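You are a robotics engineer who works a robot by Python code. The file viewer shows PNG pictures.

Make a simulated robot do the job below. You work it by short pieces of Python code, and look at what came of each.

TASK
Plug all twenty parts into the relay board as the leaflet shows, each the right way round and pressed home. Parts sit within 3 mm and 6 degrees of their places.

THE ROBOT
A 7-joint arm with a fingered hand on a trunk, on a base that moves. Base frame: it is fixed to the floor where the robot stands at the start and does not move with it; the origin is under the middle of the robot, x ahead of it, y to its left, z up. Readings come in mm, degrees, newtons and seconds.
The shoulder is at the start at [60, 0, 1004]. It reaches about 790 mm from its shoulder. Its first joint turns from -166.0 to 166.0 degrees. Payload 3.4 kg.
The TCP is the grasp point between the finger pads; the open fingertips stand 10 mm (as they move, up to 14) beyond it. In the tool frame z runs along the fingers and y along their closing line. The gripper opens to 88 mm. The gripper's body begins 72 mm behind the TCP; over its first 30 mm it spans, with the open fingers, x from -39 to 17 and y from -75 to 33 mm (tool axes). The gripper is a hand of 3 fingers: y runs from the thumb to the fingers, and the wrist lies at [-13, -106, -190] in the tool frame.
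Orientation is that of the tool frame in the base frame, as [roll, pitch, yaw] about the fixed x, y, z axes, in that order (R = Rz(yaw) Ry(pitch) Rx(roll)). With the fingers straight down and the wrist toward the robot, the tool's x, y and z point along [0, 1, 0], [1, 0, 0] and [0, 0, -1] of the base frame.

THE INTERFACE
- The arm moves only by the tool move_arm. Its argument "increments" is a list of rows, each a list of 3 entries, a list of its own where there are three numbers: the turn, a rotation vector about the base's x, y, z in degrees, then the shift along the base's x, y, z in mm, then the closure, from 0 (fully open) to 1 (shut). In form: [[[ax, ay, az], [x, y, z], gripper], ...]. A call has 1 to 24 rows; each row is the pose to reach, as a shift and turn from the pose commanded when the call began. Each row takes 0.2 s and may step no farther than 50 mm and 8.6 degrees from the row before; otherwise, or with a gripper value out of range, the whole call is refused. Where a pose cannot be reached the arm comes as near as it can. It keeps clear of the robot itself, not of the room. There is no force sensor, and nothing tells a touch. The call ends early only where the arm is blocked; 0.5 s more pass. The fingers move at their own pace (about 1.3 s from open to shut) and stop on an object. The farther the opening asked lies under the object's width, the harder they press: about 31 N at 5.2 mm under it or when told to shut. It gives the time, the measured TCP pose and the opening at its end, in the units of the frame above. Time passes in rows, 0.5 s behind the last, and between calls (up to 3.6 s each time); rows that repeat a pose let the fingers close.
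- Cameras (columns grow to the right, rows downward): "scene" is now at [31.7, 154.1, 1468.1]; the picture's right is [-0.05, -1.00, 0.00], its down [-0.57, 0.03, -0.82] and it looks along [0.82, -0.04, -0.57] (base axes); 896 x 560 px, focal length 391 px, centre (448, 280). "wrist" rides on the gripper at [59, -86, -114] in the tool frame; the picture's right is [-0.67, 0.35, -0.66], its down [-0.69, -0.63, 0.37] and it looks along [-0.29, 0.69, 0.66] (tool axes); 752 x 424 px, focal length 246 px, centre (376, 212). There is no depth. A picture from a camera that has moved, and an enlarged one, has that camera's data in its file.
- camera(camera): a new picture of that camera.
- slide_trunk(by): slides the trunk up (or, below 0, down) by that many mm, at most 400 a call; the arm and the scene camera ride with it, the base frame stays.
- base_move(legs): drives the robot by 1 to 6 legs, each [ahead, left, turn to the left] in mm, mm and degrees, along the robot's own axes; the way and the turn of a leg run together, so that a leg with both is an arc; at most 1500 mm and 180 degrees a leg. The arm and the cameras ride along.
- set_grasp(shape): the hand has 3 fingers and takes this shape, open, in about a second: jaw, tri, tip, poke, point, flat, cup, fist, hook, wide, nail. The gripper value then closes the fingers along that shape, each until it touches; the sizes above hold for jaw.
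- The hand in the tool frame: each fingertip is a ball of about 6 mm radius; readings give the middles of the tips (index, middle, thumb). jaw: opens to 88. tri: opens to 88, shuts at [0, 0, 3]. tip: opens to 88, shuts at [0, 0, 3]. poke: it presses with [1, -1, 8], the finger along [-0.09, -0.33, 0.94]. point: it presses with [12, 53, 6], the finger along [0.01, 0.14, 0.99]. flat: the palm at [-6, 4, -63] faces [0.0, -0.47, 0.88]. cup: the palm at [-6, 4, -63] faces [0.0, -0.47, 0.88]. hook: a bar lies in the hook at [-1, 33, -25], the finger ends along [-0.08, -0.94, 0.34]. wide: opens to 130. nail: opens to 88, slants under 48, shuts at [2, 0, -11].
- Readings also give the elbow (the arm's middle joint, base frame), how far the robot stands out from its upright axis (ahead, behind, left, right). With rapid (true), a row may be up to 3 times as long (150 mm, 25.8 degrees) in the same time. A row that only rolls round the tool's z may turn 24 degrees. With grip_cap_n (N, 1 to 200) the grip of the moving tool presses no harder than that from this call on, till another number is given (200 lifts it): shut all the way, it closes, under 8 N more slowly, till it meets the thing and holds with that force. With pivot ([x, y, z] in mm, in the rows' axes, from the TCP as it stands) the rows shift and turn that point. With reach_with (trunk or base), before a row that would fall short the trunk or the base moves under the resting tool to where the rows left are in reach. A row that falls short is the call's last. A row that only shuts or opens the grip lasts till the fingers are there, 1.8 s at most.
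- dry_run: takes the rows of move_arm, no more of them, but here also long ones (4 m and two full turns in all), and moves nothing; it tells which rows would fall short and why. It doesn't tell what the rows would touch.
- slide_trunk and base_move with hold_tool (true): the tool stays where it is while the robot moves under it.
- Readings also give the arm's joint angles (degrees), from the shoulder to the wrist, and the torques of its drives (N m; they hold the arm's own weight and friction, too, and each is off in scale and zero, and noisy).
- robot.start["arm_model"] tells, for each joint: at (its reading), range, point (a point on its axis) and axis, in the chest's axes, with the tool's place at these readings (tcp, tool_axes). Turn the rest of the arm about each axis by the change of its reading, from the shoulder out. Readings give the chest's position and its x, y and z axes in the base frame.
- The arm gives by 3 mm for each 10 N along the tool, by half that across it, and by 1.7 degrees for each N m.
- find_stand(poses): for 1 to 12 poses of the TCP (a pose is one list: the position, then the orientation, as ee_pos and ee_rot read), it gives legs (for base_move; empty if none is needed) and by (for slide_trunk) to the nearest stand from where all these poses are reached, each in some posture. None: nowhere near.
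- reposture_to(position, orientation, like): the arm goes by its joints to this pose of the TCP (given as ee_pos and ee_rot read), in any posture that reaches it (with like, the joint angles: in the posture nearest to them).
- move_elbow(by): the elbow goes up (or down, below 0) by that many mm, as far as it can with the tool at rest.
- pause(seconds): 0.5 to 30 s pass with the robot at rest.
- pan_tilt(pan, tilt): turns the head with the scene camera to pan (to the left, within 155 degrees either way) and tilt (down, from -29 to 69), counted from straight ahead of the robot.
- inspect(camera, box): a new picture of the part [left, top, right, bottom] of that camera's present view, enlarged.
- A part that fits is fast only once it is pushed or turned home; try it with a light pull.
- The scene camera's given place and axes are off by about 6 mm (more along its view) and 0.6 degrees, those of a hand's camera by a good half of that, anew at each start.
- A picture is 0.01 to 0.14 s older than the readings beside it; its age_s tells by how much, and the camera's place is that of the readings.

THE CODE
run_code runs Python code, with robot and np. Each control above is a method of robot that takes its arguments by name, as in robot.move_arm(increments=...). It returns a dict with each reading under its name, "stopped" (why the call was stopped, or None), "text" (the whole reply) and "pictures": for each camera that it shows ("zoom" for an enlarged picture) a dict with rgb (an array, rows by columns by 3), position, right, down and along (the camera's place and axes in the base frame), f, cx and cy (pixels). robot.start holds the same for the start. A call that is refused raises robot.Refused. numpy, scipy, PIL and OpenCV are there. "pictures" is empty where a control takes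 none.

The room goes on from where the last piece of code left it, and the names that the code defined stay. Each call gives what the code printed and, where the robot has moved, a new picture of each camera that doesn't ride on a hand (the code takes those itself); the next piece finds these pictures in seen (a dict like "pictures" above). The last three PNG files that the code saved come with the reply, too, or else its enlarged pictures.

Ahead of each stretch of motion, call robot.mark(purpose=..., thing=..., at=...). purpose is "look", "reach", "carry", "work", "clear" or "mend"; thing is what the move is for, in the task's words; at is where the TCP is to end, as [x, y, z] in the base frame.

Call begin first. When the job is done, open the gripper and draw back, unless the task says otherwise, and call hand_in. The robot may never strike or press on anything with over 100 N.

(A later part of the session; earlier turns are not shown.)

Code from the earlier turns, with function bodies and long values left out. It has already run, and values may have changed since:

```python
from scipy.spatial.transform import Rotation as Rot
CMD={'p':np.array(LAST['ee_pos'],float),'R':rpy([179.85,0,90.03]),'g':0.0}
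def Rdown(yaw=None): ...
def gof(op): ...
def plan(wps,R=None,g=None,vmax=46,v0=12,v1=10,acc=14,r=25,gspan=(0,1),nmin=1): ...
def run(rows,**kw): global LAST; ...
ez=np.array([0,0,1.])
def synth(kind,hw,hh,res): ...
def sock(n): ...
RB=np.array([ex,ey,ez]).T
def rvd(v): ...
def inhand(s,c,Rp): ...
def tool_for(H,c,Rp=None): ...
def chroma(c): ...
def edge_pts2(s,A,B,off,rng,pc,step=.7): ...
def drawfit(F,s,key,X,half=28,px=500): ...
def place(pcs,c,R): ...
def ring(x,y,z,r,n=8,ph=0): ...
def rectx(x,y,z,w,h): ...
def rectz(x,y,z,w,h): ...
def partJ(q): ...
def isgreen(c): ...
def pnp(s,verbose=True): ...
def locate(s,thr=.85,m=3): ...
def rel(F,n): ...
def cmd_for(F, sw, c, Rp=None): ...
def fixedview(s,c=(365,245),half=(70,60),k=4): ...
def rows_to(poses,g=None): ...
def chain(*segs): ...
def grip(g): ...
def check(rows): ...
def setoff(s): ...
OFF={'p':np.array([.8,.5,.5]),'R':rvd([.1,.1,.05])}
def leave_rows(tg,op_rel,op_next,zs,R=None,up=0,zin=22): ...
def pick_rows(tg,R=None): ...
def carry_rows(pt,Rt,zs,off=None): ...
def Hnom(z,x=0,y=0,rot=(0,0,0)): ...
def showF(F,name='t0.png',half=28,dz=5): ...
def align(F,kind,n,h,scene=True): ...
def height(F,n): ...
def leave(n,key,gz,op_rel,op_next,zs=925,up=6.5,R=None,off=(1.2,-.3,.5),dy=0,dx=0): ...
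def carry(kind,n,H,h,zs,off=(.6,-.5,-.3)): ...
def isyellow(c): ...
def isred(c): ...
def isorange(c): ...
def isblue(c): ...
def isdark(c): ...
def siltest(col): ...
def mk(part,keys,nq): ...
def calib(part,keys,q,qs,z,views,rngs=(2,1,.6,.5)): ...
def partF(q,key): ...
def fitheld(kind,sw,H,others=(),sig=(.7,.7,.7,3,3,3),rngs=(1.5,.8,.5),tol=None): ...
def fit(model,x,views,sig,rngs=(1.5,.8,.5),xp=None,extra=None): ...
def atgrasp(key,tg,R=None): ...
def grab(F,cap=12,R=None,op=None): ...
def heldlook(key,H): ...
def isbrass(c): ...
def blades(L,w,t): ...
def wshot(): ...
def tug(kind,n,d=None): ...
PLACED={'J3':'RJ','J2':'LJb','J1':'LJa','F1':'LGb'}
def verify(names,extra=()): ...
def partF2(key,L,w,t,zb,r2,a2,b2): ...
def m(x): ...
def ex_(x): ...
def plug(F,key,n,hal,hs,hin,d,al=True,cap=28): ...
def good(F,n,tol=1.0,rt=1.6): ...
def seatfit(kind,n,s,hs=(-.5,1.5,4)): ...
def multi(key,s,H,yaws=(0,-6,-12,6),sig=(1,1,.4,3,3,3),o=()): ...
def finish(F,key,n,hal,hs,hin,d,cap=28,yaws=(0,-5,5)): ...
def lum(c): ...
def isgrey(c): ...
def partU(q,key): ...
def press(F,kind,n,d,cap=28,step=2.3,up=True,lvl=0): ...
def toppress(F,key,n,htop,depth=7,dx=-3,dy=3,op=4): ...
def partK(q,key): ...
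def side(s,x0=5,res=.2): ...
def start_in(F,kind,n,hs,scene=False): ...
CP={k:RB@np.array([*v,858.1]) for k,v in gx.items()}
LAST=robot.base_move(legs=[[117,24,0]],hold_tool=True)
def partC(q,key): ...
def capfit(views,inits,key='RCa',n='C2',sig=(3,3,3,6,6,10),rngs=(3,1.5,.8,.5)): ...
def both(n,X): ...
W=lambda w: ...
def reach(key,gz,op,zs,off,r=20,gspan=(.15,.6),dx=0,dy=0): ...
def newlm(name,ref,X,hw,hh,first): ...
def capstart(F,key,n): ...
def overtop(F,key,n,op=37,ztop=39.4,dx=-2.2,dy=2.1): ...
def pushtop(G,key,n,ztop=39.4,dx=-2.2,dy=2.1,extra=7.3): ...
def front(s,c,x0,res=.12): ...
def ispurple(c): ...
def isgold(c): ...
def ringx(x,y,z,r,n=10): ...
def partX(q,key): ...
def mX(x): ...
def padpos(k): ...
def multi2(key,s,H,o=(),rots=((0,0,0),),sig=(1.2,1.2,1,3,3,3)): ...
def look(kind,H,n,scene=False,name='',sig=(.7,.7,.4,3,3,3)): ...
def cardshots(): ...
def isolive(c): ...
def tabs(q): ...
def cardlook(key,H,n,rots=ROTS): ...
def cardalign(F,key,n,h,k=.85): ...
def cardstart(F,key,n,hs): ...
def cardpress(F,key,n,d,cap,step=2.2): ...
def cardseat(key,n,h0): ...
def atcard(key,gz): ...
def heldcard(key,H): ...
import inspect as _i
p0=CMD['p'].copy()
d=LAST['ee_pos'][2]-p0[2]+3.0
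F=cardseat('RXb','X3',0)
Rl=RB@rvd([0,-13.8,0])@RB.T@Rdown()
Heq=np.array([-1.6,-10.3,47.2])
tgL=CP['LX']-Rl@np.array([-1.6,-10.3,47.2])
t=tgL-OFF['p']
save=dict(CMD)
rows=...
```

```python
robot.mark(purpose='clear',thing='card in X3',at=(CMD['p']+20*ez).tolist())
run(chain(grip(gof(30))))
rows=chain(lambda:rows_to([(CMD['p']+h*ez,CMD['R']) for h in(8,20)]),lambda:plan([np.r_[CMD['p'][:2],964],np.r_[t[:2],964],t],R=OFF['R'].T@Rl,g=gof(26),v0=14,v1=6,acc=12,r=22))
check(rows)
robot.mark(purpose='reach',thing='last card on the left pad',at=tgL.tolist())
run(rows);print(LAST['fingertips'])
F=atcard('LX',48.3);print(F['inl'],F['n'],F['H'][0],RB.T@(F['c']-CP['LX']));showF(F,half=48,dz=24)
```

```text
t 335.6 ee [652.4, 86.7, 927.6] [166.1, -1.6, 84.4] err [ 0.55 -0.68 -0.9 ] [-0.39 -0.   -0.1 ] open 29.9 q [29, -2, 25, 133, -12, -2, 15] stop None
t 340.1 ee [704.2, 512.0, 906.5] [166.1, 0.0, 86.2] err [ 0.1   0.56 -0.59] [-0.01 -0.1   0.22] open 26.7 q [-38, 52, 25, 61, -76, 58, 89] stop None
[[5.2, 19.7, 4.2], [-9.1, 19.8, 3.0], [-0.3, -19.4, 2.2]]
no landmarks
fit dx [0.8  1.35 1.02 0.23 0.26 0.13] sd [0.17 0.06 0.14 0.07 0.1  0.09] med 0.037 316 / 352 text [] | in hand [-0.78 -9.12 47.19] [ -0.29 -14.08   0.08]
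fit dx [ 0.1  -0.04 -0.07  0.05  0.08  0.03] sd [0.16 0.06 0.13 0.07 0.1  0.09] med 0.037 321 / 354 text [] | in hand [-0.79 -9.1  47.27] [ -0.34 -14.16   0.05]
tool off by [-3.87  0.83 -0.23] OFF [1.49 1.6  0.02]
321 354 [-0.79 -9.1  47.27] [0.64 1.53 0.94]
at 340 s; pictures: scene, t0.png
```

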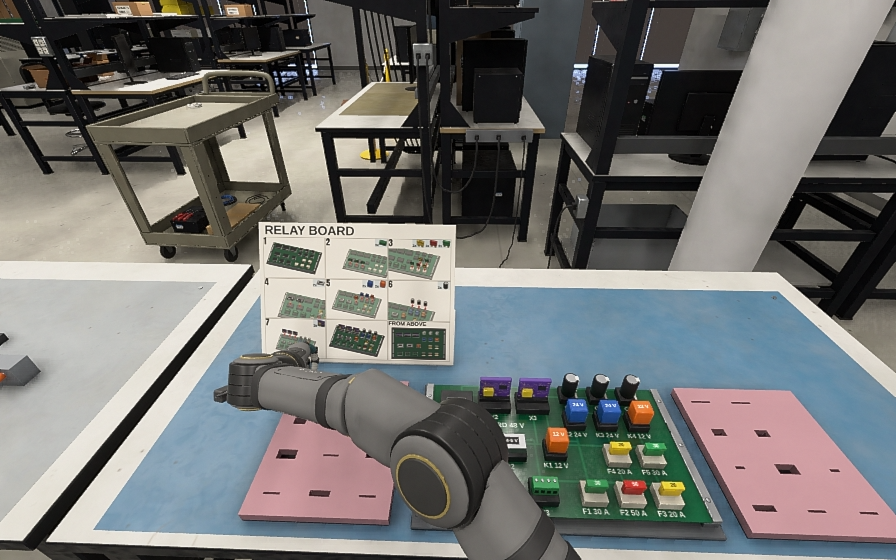

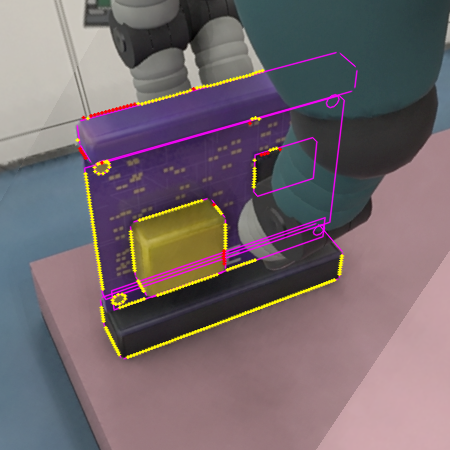

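```python
run(chain(grip(1.0)),grip_cap_n=22);print(LAST['fingertips'])
F=heldcard('LX',F['H']);print(F['inl'],F['n'],F['H'][0]);showF(F,half=48,dz=24)
```

```text
t 342.0 ee [704.2, 511.9, 906.7] [166.1, 0.0, 86.2] err [ 0.1   0.46 -0.39] [-0.01 -0.1   0.22] open 0.0 q [-38, 52, 25, 61, -76, 58, 89] stop None
[[3.9, 2.8, 2.8], [-7.8, 3.0, 2.8], [-0.2, -6.1, 0.8]]
fit dx [-0.04  0.01  0.03  0.   -0.02  0.01] sd [0.12 0.05 0.11 0.07 0.08 0.08] med 0.043 407 / 419 text [] | in hand [-0.7  -9.39 45.7 ] [  0.08 -10.46   1.73]
407 419 [-0.7  -9.39 45.7 ]
at 342 s; pictures: scene, t0.png
```

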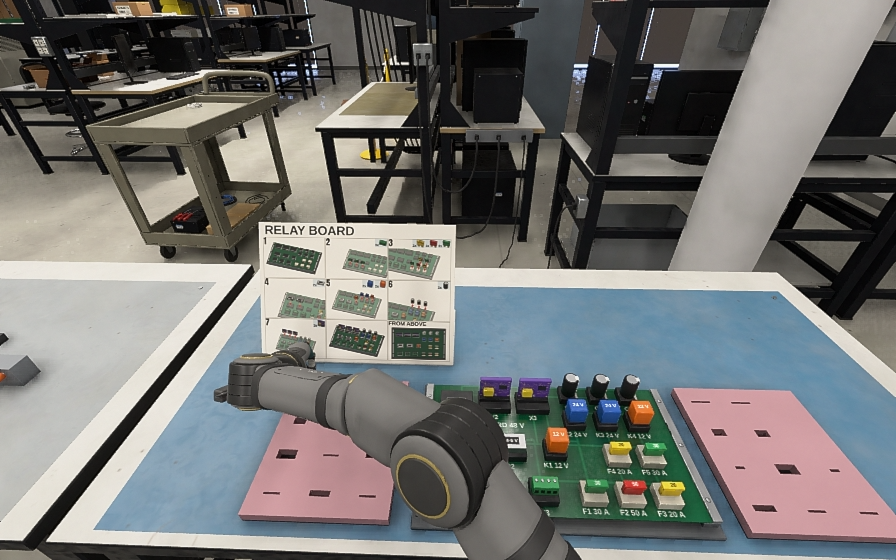

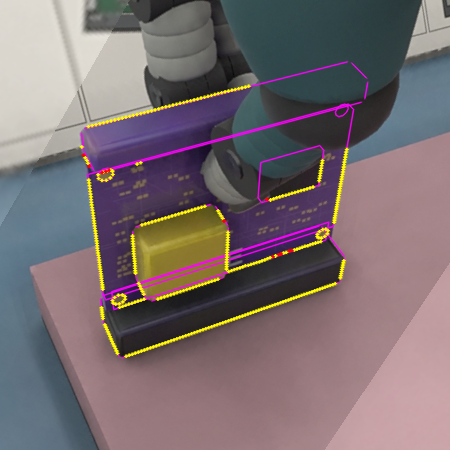

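```python
F=carry('LX','X1',F['H'],16,952,off=(1.6,1.4,-.5));print(F['inl'],F['n']);showF(F,half=48,dz=24)
```

```text
t 345.3 ee [664.2, 227.3, 939.9] [169.6, 0.2, 87.8] err [-0.16 -0.05 -1.32] [-0.07  0.16  0.04] open 0.0 q [-4, 4, 17, 122, -64, 20, 78] stop None
[[4.4, 1.5, 3.0], [-7.3, 3.8, 3.2], [-0.6, -6.0, 2.3]]
pnp 224 wrist 4 [ 0.08  0.99 -0.83  0.51  0.53  0.54] med 0.04 max 0.04
pnp 225 scene 11 [-0.15  0.16 -0.18  0.04  0.02  0.  ] med 0.02 max 0.03
fit dx [-0.  0.  0.  0. -0.  0.] sd [0.09 0.04 0.09 0.07 0.07 0.07] med 0.041 455 / 492 text [] | in hand [-1.32 -9.56 45.65] [  0.28 -10.29  -1.06]
vs X1 pos [-1.17 -2.78 14.6 ] rot [-0.72 -0.11  2.8 ]
455 492
at 345 s; pictures: scene, t0.png
```

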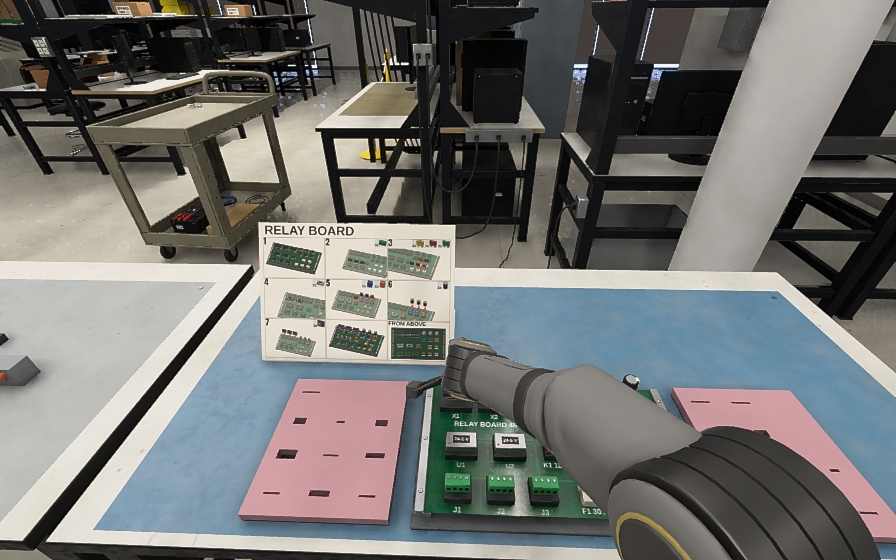

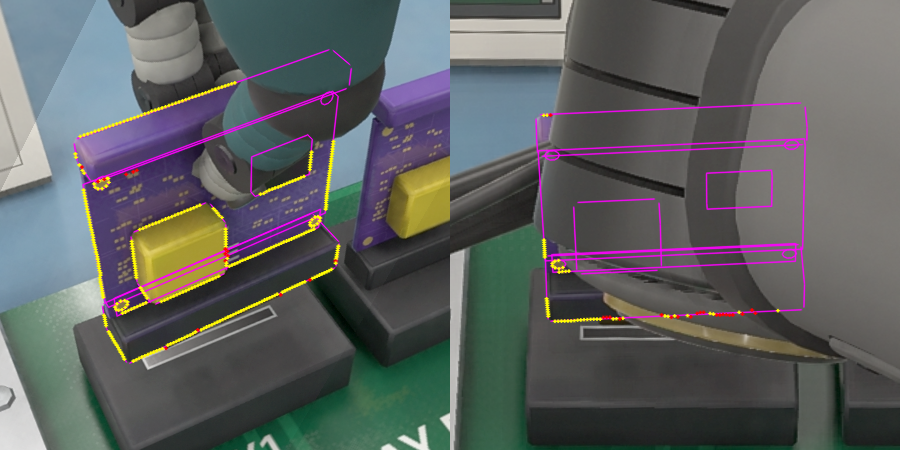

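```python
F=cardalign(F,'LX','X1',12.2);print(F['inl'],F['n']);showF(F,half=48,dz=24)
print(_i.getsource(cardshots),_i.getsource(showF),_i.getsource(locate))
```

```text
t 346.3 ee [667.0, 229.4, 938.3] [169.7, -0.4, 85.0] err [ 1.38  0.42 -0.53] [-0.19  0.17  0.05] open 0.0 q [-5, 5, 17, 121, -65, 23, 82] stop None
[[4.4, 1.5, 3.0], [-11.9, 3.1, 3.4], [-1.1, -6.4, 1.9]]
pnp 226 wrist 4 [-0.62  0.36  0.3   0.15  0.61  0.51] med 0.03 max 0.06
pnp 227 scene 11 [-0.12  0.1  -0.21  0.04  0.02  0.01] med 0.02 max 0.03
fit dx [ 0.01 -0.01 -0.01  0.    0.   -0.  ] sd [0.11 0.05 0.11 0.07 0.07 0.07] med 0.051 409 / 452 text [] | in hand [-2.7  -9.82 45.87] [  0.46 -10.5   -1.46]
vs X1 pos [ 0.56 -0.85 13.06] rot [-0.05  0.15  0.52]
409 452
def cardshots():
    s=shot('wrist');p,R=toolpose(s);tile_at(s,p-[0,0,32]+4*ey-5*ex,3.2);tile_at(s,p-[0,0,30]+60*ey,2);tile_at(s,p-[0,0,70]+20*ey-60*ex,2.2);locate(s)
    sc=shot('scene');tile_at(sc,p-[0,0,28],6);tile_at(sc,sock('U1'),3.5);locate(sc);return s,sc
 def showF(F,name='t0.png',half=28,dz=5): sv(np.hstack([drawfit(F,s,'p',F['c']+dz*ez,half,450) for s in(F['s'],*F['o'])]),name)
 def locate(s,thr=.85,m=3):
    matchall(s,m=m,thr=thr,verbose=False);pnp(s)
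at 346 s; pictures: scene, t0.png
```

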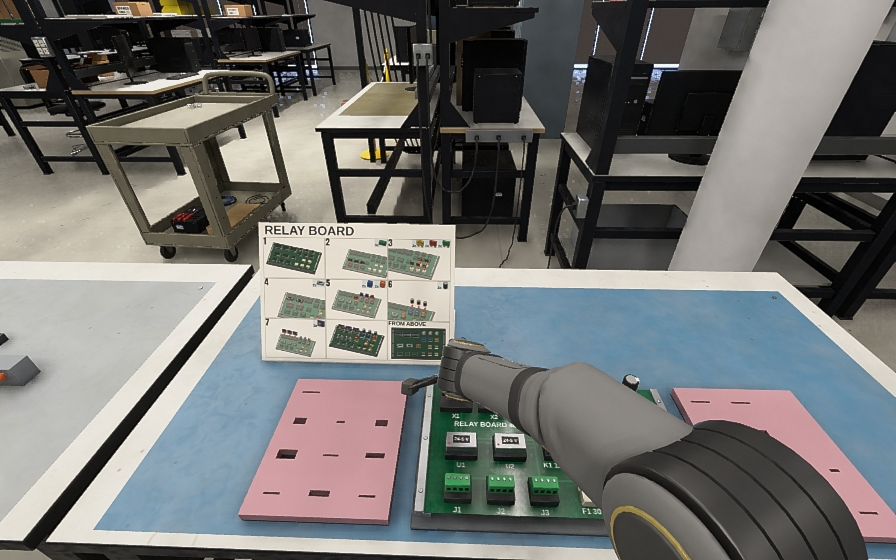

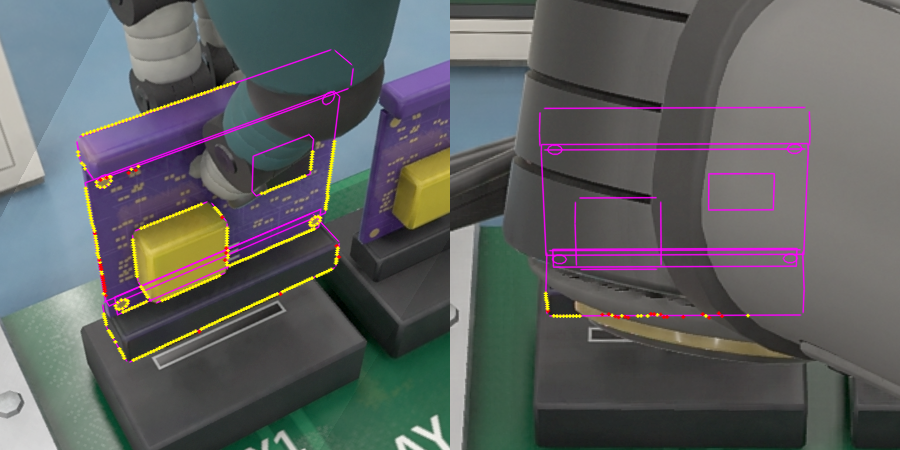

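```python
s=F['s']
G=fitheld('RXa',s,inhand(s,sock('X2'),RB),sig=(2,2,2,.1,.1,.1),rngs=(2,1.2,.7,.5));rel(G,'X2');print(G['inl'],G['n'])
G['s']=s;G['o']=[]
showF(G,half=48,dz=24)
```

```text
fit dx [ 0.03  0.44  0.13 -0.04  0.25  0.01] sd [0.15 0.11 0.15 0.07 0.06 0.05] med 0.065 418 / 447 text [] | in hand [-71.46 -11.75  57.92] [  0.5  -10.61  -0.96]
vs X2 pos [-0.2   0.4   0.19] rot [-0.04  0.25  0.01]
418 447
at 346 s; pictures: t0.png
```

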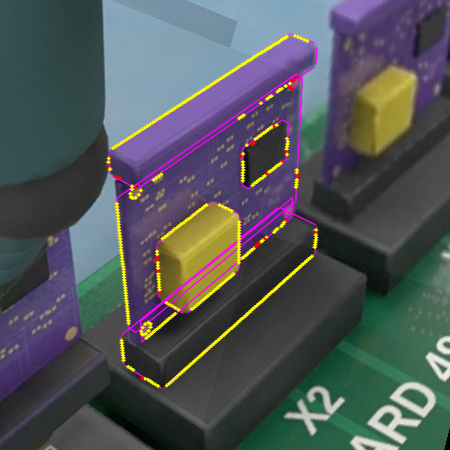

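```python
F=cardstart(F,'LX','X1',(12,11,9.8,8,6,4,2.5));print(F['inl'],F['n']);showF(F,half=48,dz=24)
```

```text
t 348.3 ee [667.1, 229.5, 930.0] [169.3, -0.4, 84.5] err [ 2.09 -0.33  1.72] [-0.26 -0.07  0.06] open 0.0 q [-6, 6, 17, 122, -70, 23, 88] stop None
[[4.4, 1.5, 3.0], [-9.9, 2.3, 2.6], [-0.9, -6.0, 0.6]] [-0.83, -3.22, 0.46, -1.29, 0.14, -0.06, 0.04]
pnp 228 wrist 5 [-0.3  -0.72 -1.09  0.5   1.08  0.33] med 0.03 max 0.06
pnp 229 scene 10 [ 0.03  0.1  -0.23  0.03 -0.01  0.05] med 0.01 max 0.03
fit dx [-0.01  0.    0.01 -0.   -0.   -0.  ] sd [0.14 0.06 0.13 0.08 0.09 0.08] med 0.044 377 / 425 text [] | in hand [-2.28 -9.67 45.07] [  0.41 -10.59  -1.49]
vs X1 pos [-0.03  0.16  6.22] rot [-0.05 -0.15 -0.03]
377 425
at 348 s; pictures: scene, t0.png
```

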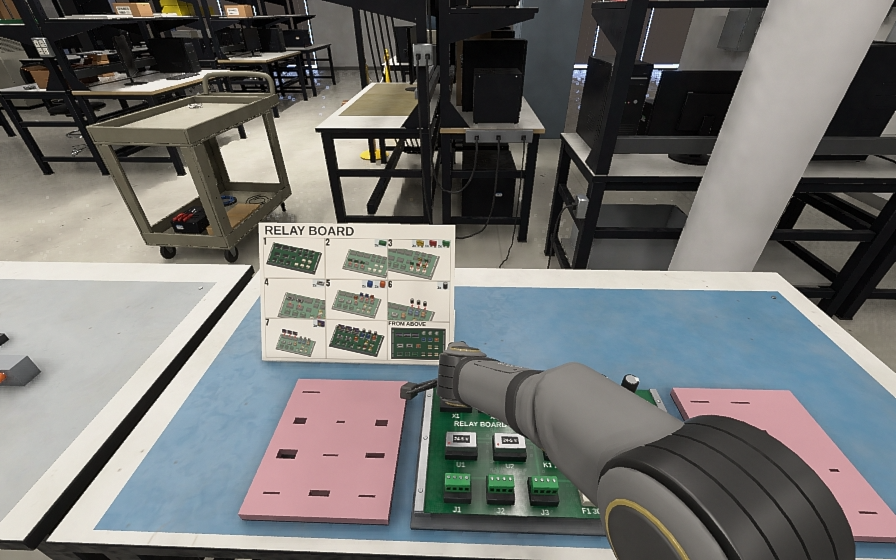

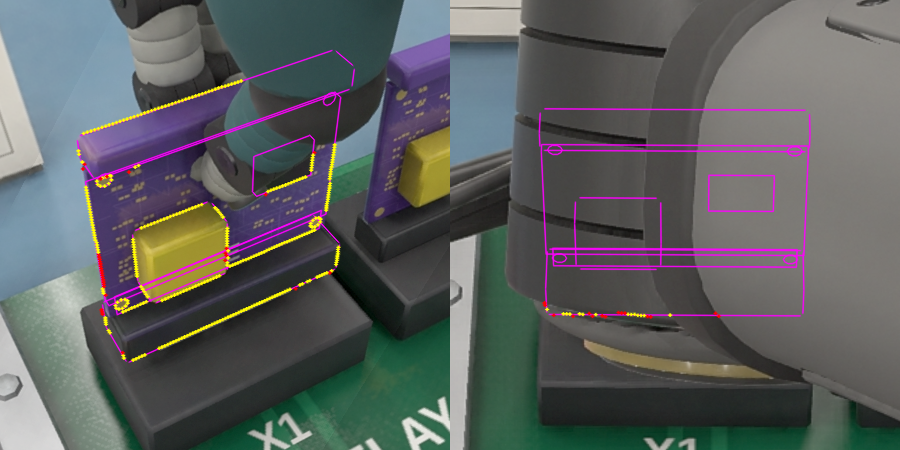

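```python
robot.mark(purpose='work',thing='press card home in X1',at=cmd_for(F,F['s'],sock('X1'))[0].tolist())
F=cardpress(F,'LX','X1',11.5,24,step=2.0);showF(F,half=48,dz=24)
```

```text
t 350.1 ee [667.0, 228.9, 923.5] [169.0, -0.5, 84.5] err [ 1.92 -0.9   6.72] [-0.19 -0.38  0.06] open 0.0 q [-7, 7, 16, 122, -74, 23, 92] stop None
[[4.4, 1.5, 3.0], [-9.5, 3.3, 3.6], [-0.9, -6.0, 0.6]] [0.0, 1.14, 0.07, 3.28, 0.69, 0.21, -0.1]
pnp 230 wrist 5 [-0.49 -0.38 -1.15 -0.25  0.05 -0.54] med 0.02 max 0.03
pnp 231 scene 10 [-0.06  0.07 -0.19  0.03  0.01  0.02] med 0.02 max 0.03
seat 379 / 406 in hand [-2.25 -9.79 44.27]
vs X1 pos [ 0.    0.05 -0.27] rot [-0.02  0.39  0.09]
at 350 s; pictures: scene, t0.png
```

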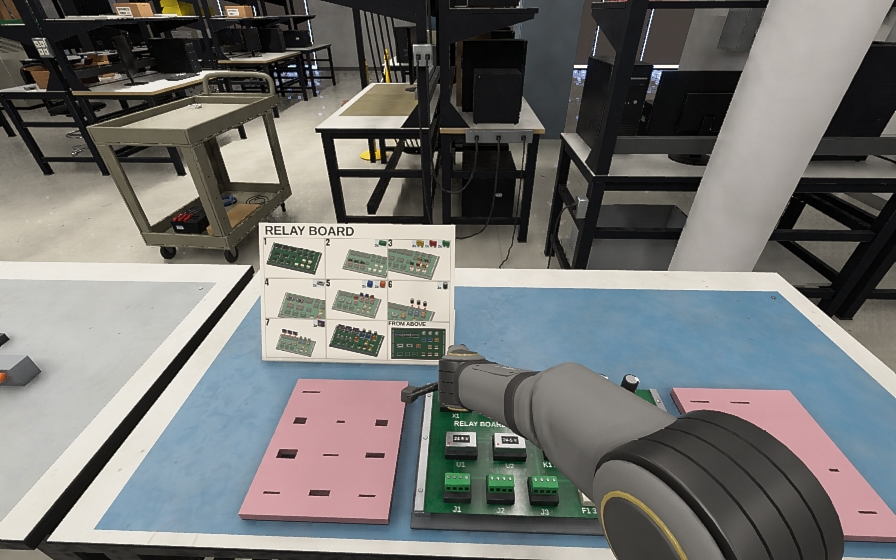

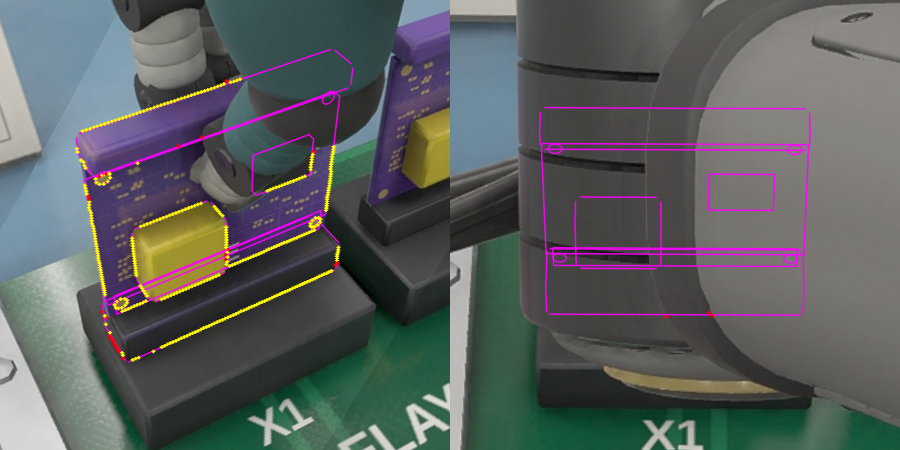

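```python
p0=CMD['p'].copy(); d=LAST['ee_pos'][2]-p0[2]+3.2
robot.mark(purpose='work',thing='light pull on the card in X1',at=(p0+d*ez).tolist())
run(rows_to([(p0+h*d*ez,CMD['R']) for h in(.4,.75,1)]));print(LAST['fingertips'],LAST['joint torques'])
F=cardseat('LX','X1',0);showF(F,half=48,dz=24)
```

```text
t 351.1 ee [665.9, 229.6, 924.7] [169.7, -0.3, 84.5] err [ 0.82 -0.2  -2.  ] [-0.32  0.33  0.07] open 0.0 q [-6, 7, 17, 122, -72, 23, 89] stop None
[[4.4, 1.5, 3.0], [-9.5, 3.3, 3.6], [-0.9, -6.0, 0.6]] [-0.42, -7.54, 0.6, -5.91, -0.34, -0.24, 0.16]
pnp 232 wrist 5 [-1.45  0.16  0.83  0.2   0.28 -0.25] med 0.04 max 0.05
pnp 233 scene 10 [-0.04  0.08 -0.19  0.04  0.    0.03] med 0.02 max 0.03
seat 388 / 423 in hand [-2.06 -9.85 45.69]
vs X1 pos [ 0.14 -0.04 -0.58] rot [-0.18  0.6  -0.02]
at 351 s; pictures: scene, t0.png
```

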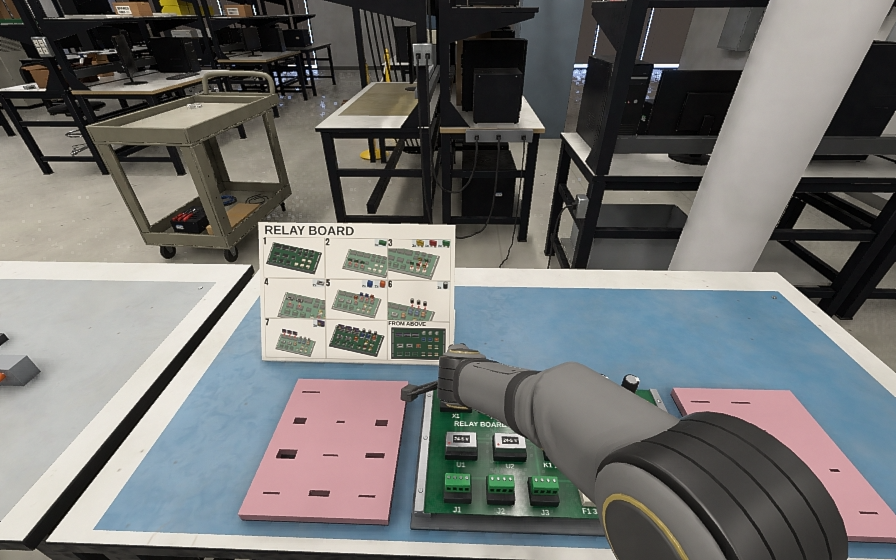

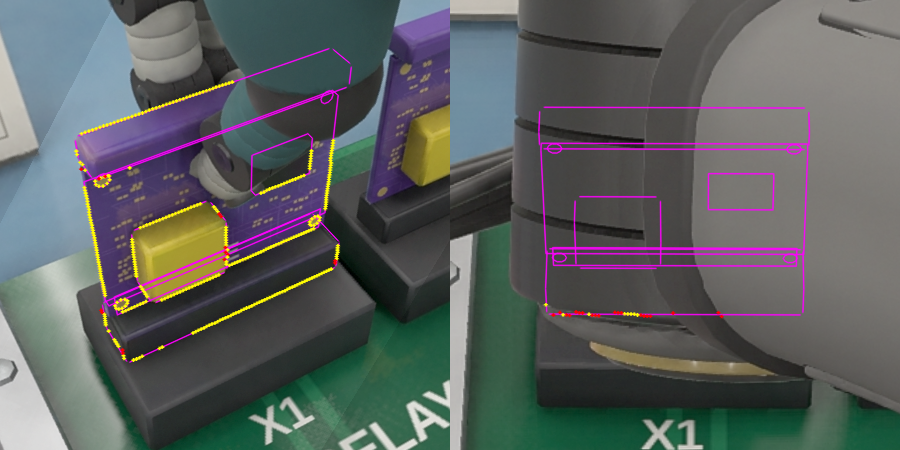

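```python
PLACED['X1']='LX'
fin=np.array([530,-140,1060.])
def back(): return chain(lambda:rows_to([(CMD['p']+h*ez,CMD['R']) for h in(8,22)]),lambda:plan([np.r_[CMD['p'][:2],1005],fin],g=0.0,v0=18,v1=10,acc=14,r=35,gspan=(.12,.8)))
save=dict(CMD);CMD['g']=gof(30);rows=back();CMD.update(save);check(rows)
robot.mark(purpose='clear',thing='card in X1; hand clear of the board',at=fin.tolist())
run(chain(grip(gof(30))))
run(back())
names=['J1','J2','J3','F1','F2','F3','F4','F5','U1','U2','K1','K2','K3','K4','C1','C2','C3','X1','X2','X3']
verify(names)
```

```text
t 352.5 ee [667.2, 230.1, 927.1] [169.6, -0.4, 84.5] err [2.12 0.3  0.4 ] [-0.23  0.22  0.07] open 28.9 q [-6, 7, 17, 122, -72, 23, 89] stop None
t 356.1 ee [530.5, -140.2, 1058.5] [169.6, -0.4, 84.5] err [ 0.5 -0.2 -1.5] [-0.23  0.22  0.07] open 85.4 q [-24, -31, -61, 114, 1, 41, -38] stop None
pnp 234 scene 26 [-0.01  0.05 -0.06  0.1   0.03  0.04] med 0.02 max 0.04
J1 [-0.13  0.08 -0.55 -0.01  1.12 -0.05] 0.29 282 321
J2 [-0.11  0.15 -0.6   0.34  1.15  0.27] 0.28 300 330
J3 [ 0.03  0.15 -0.87  0.43  0.82  0.09] 0.27 282 330
F1 [-0.01 -0.03 -0.86  0.6   1.55  0.54] 0.25 122 127
F2 [-0.09 -0.01 -0.45  0.91  1.73  0.34] 0.24 132 134
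F3 [-0.17 -0.08 -0.61  1.    2.13  0.43] 0.22 128 135
F4 [-0.1  -0.07 -0.75  1.09  1.89  0.46] 0.21 129 135
F5 [ 0.04  0.04 -0.93  0.66  1.6   0.37] 0.2 89 90
U1 [-0.02  0.21 -0.24  0.22  0.2   0.06] 0.22 219 265
U2 [ 0.05  0.26 -0.32  0.56  0.41  0.28] 0.22 232 274
K1 [-0.01  0.31 -0.54  1.11  1.59  0.64] 0.28 140 207
K2 [ 0.07  0.34 -0.33  1.03  0.98  0.63] 0.24 132 196
K3 [-0.05  0.13 -0.19  1.16  1.05  0.84] 0.22 158 216
K4 [-0.13  0.07 -0.01  0.73  1.01  0.02] 0.2 154 220
C1 [-0.04 -0.11  0.57  0.03 -0.15  0.02] 0.2 149 167
C2 [ 0.04  0.07  0.42 -0.07 -0.01  0.03] 0.19 146 167
C3 [-0.02 -0.01  0.46 -0.01  0.04  0.1 ] 0.18 147 165
X1 [-0.17  0.13  0.06 -0.1   0.21 -0.01] 0.18 462 492
X2 [-0.14  0.09  0.01 -0.18  0.23 -0.05] 0.18 458 492
X3 [-0.05  0.16 -0.11 -0.07  0.08 -0.1 ] 0.17 460 499
at 356 s; pictures: scene, t1.png
```

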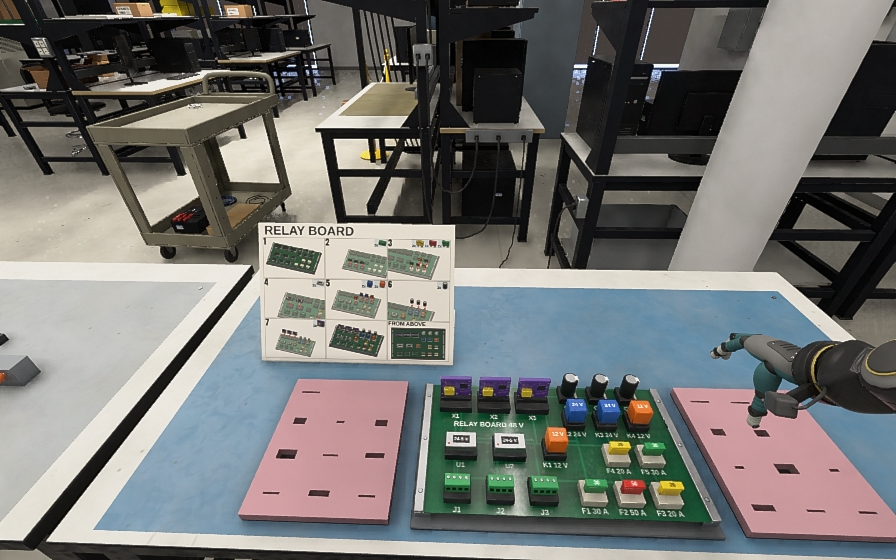

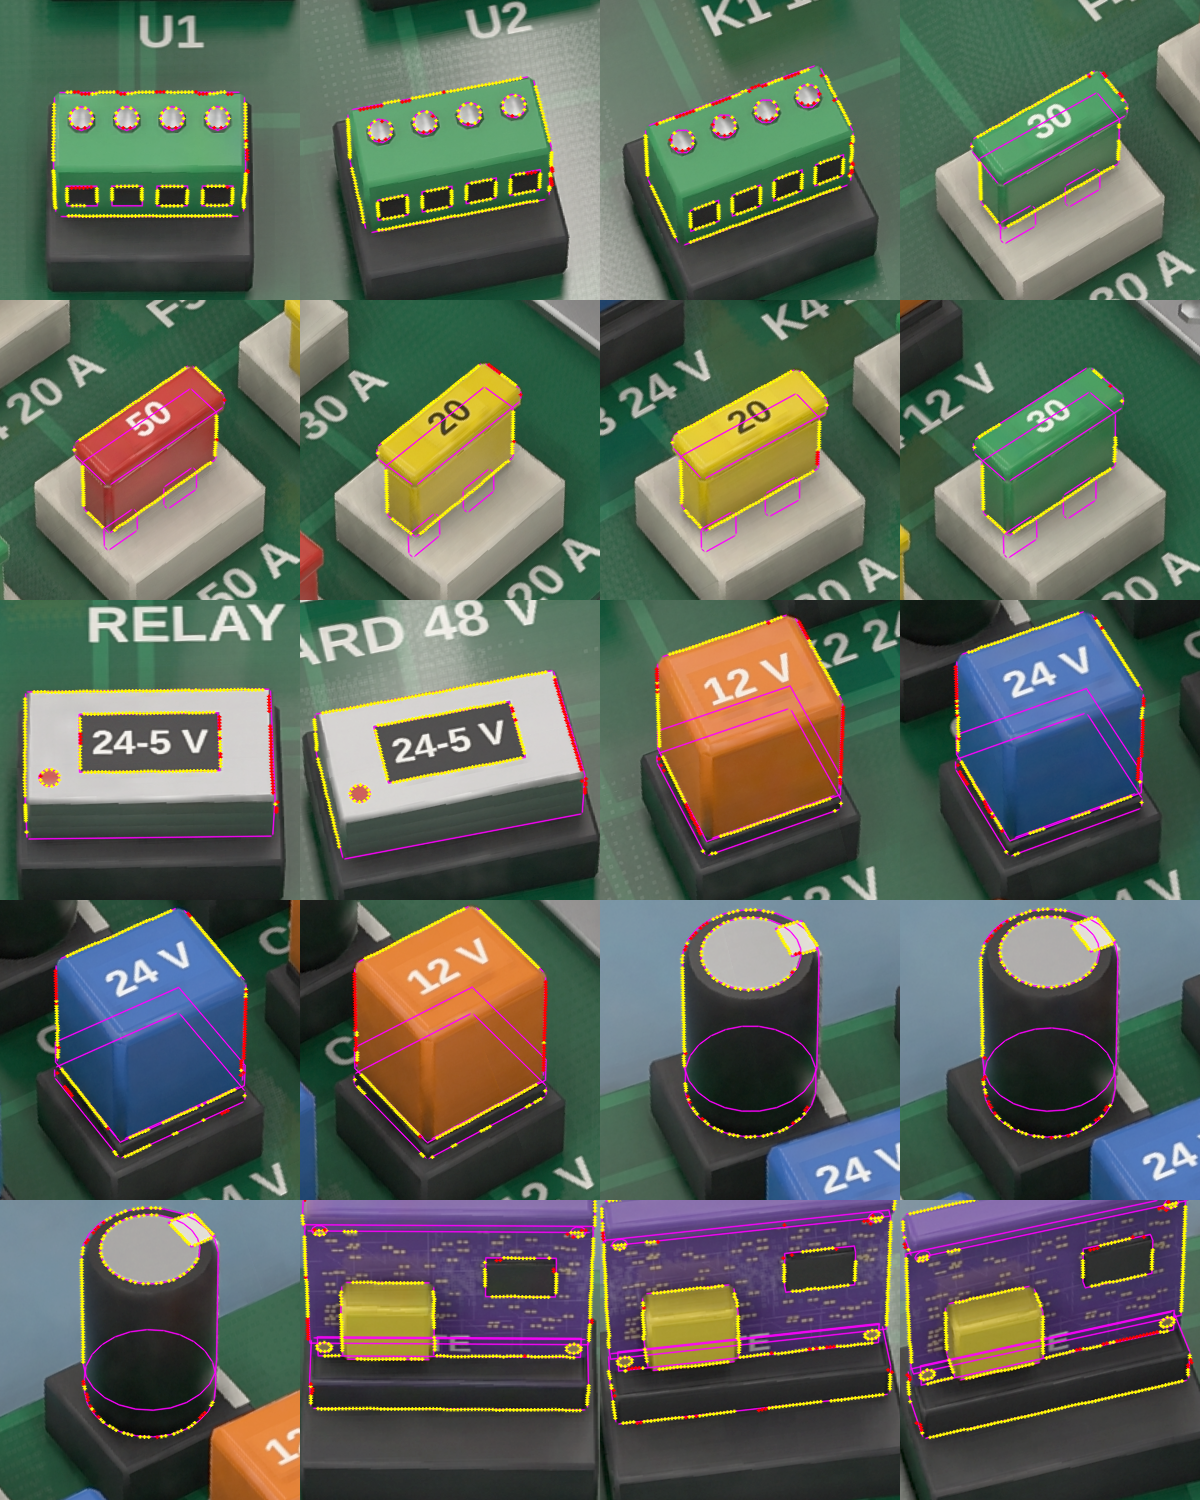

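```python
from PIL import Image
def z(box,name):
    r=robot.inspect(camera='scene',box=box);Image.fromarray(r['pictures']['zoom']['rgb']).save(name)
z([322,316,456,366],'f0.png');z([410,365,730,540],'f1.png');z([256,220,460,368],'f2.png')
```

```text
at 356 s; pictures: f0.png, f1.png, f2.png
```

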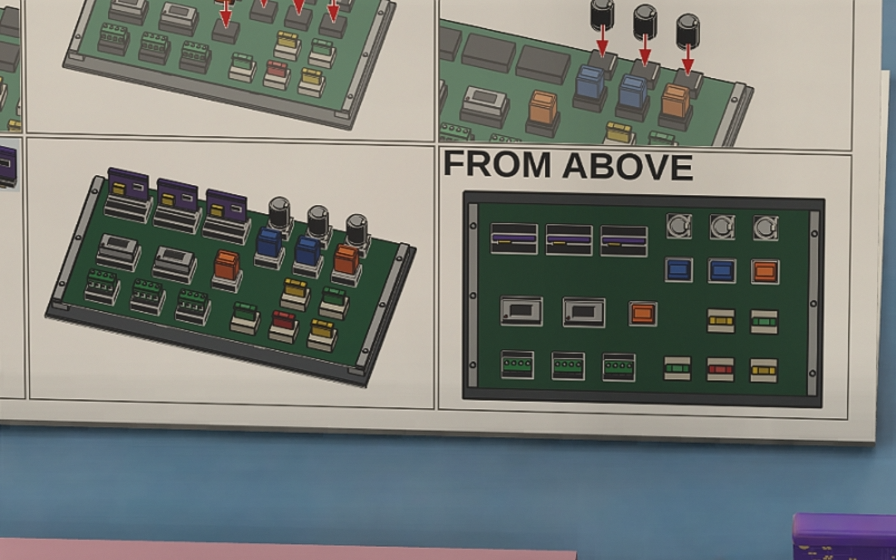

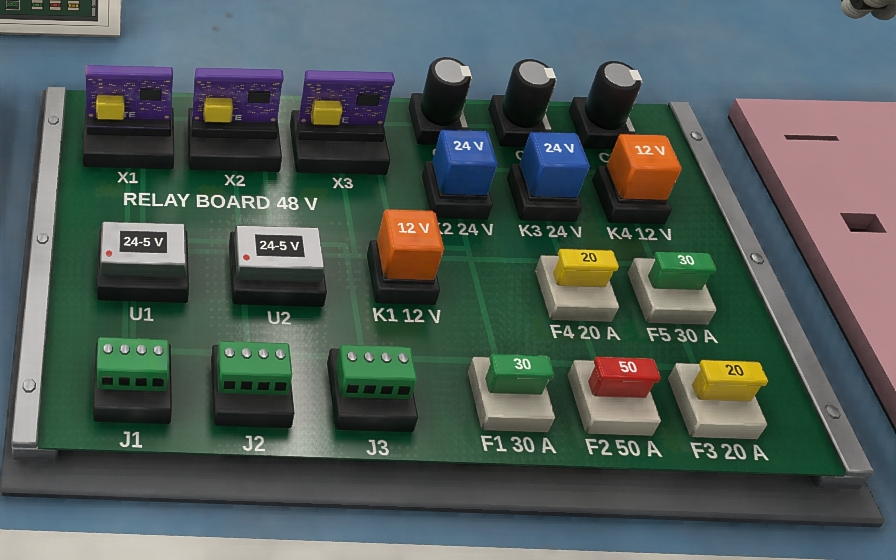

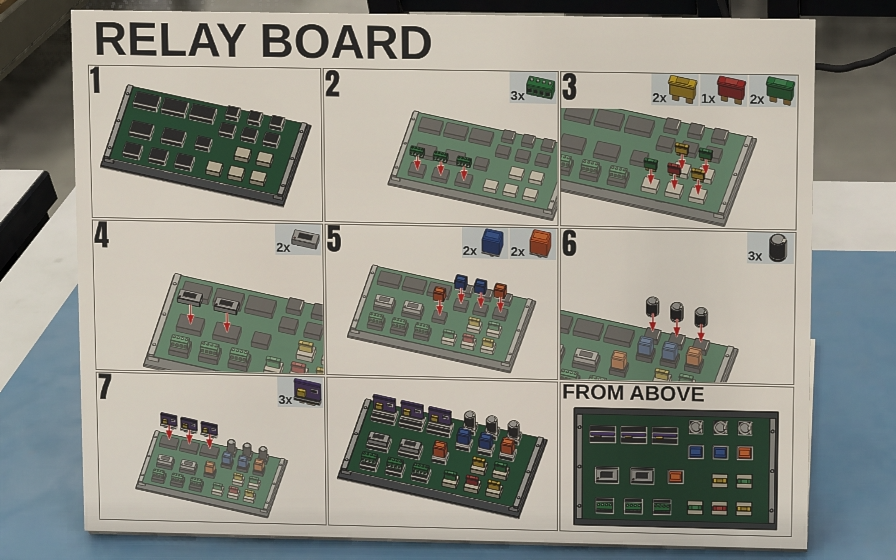

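Request:
hand_in()

```text
Handed in.
```

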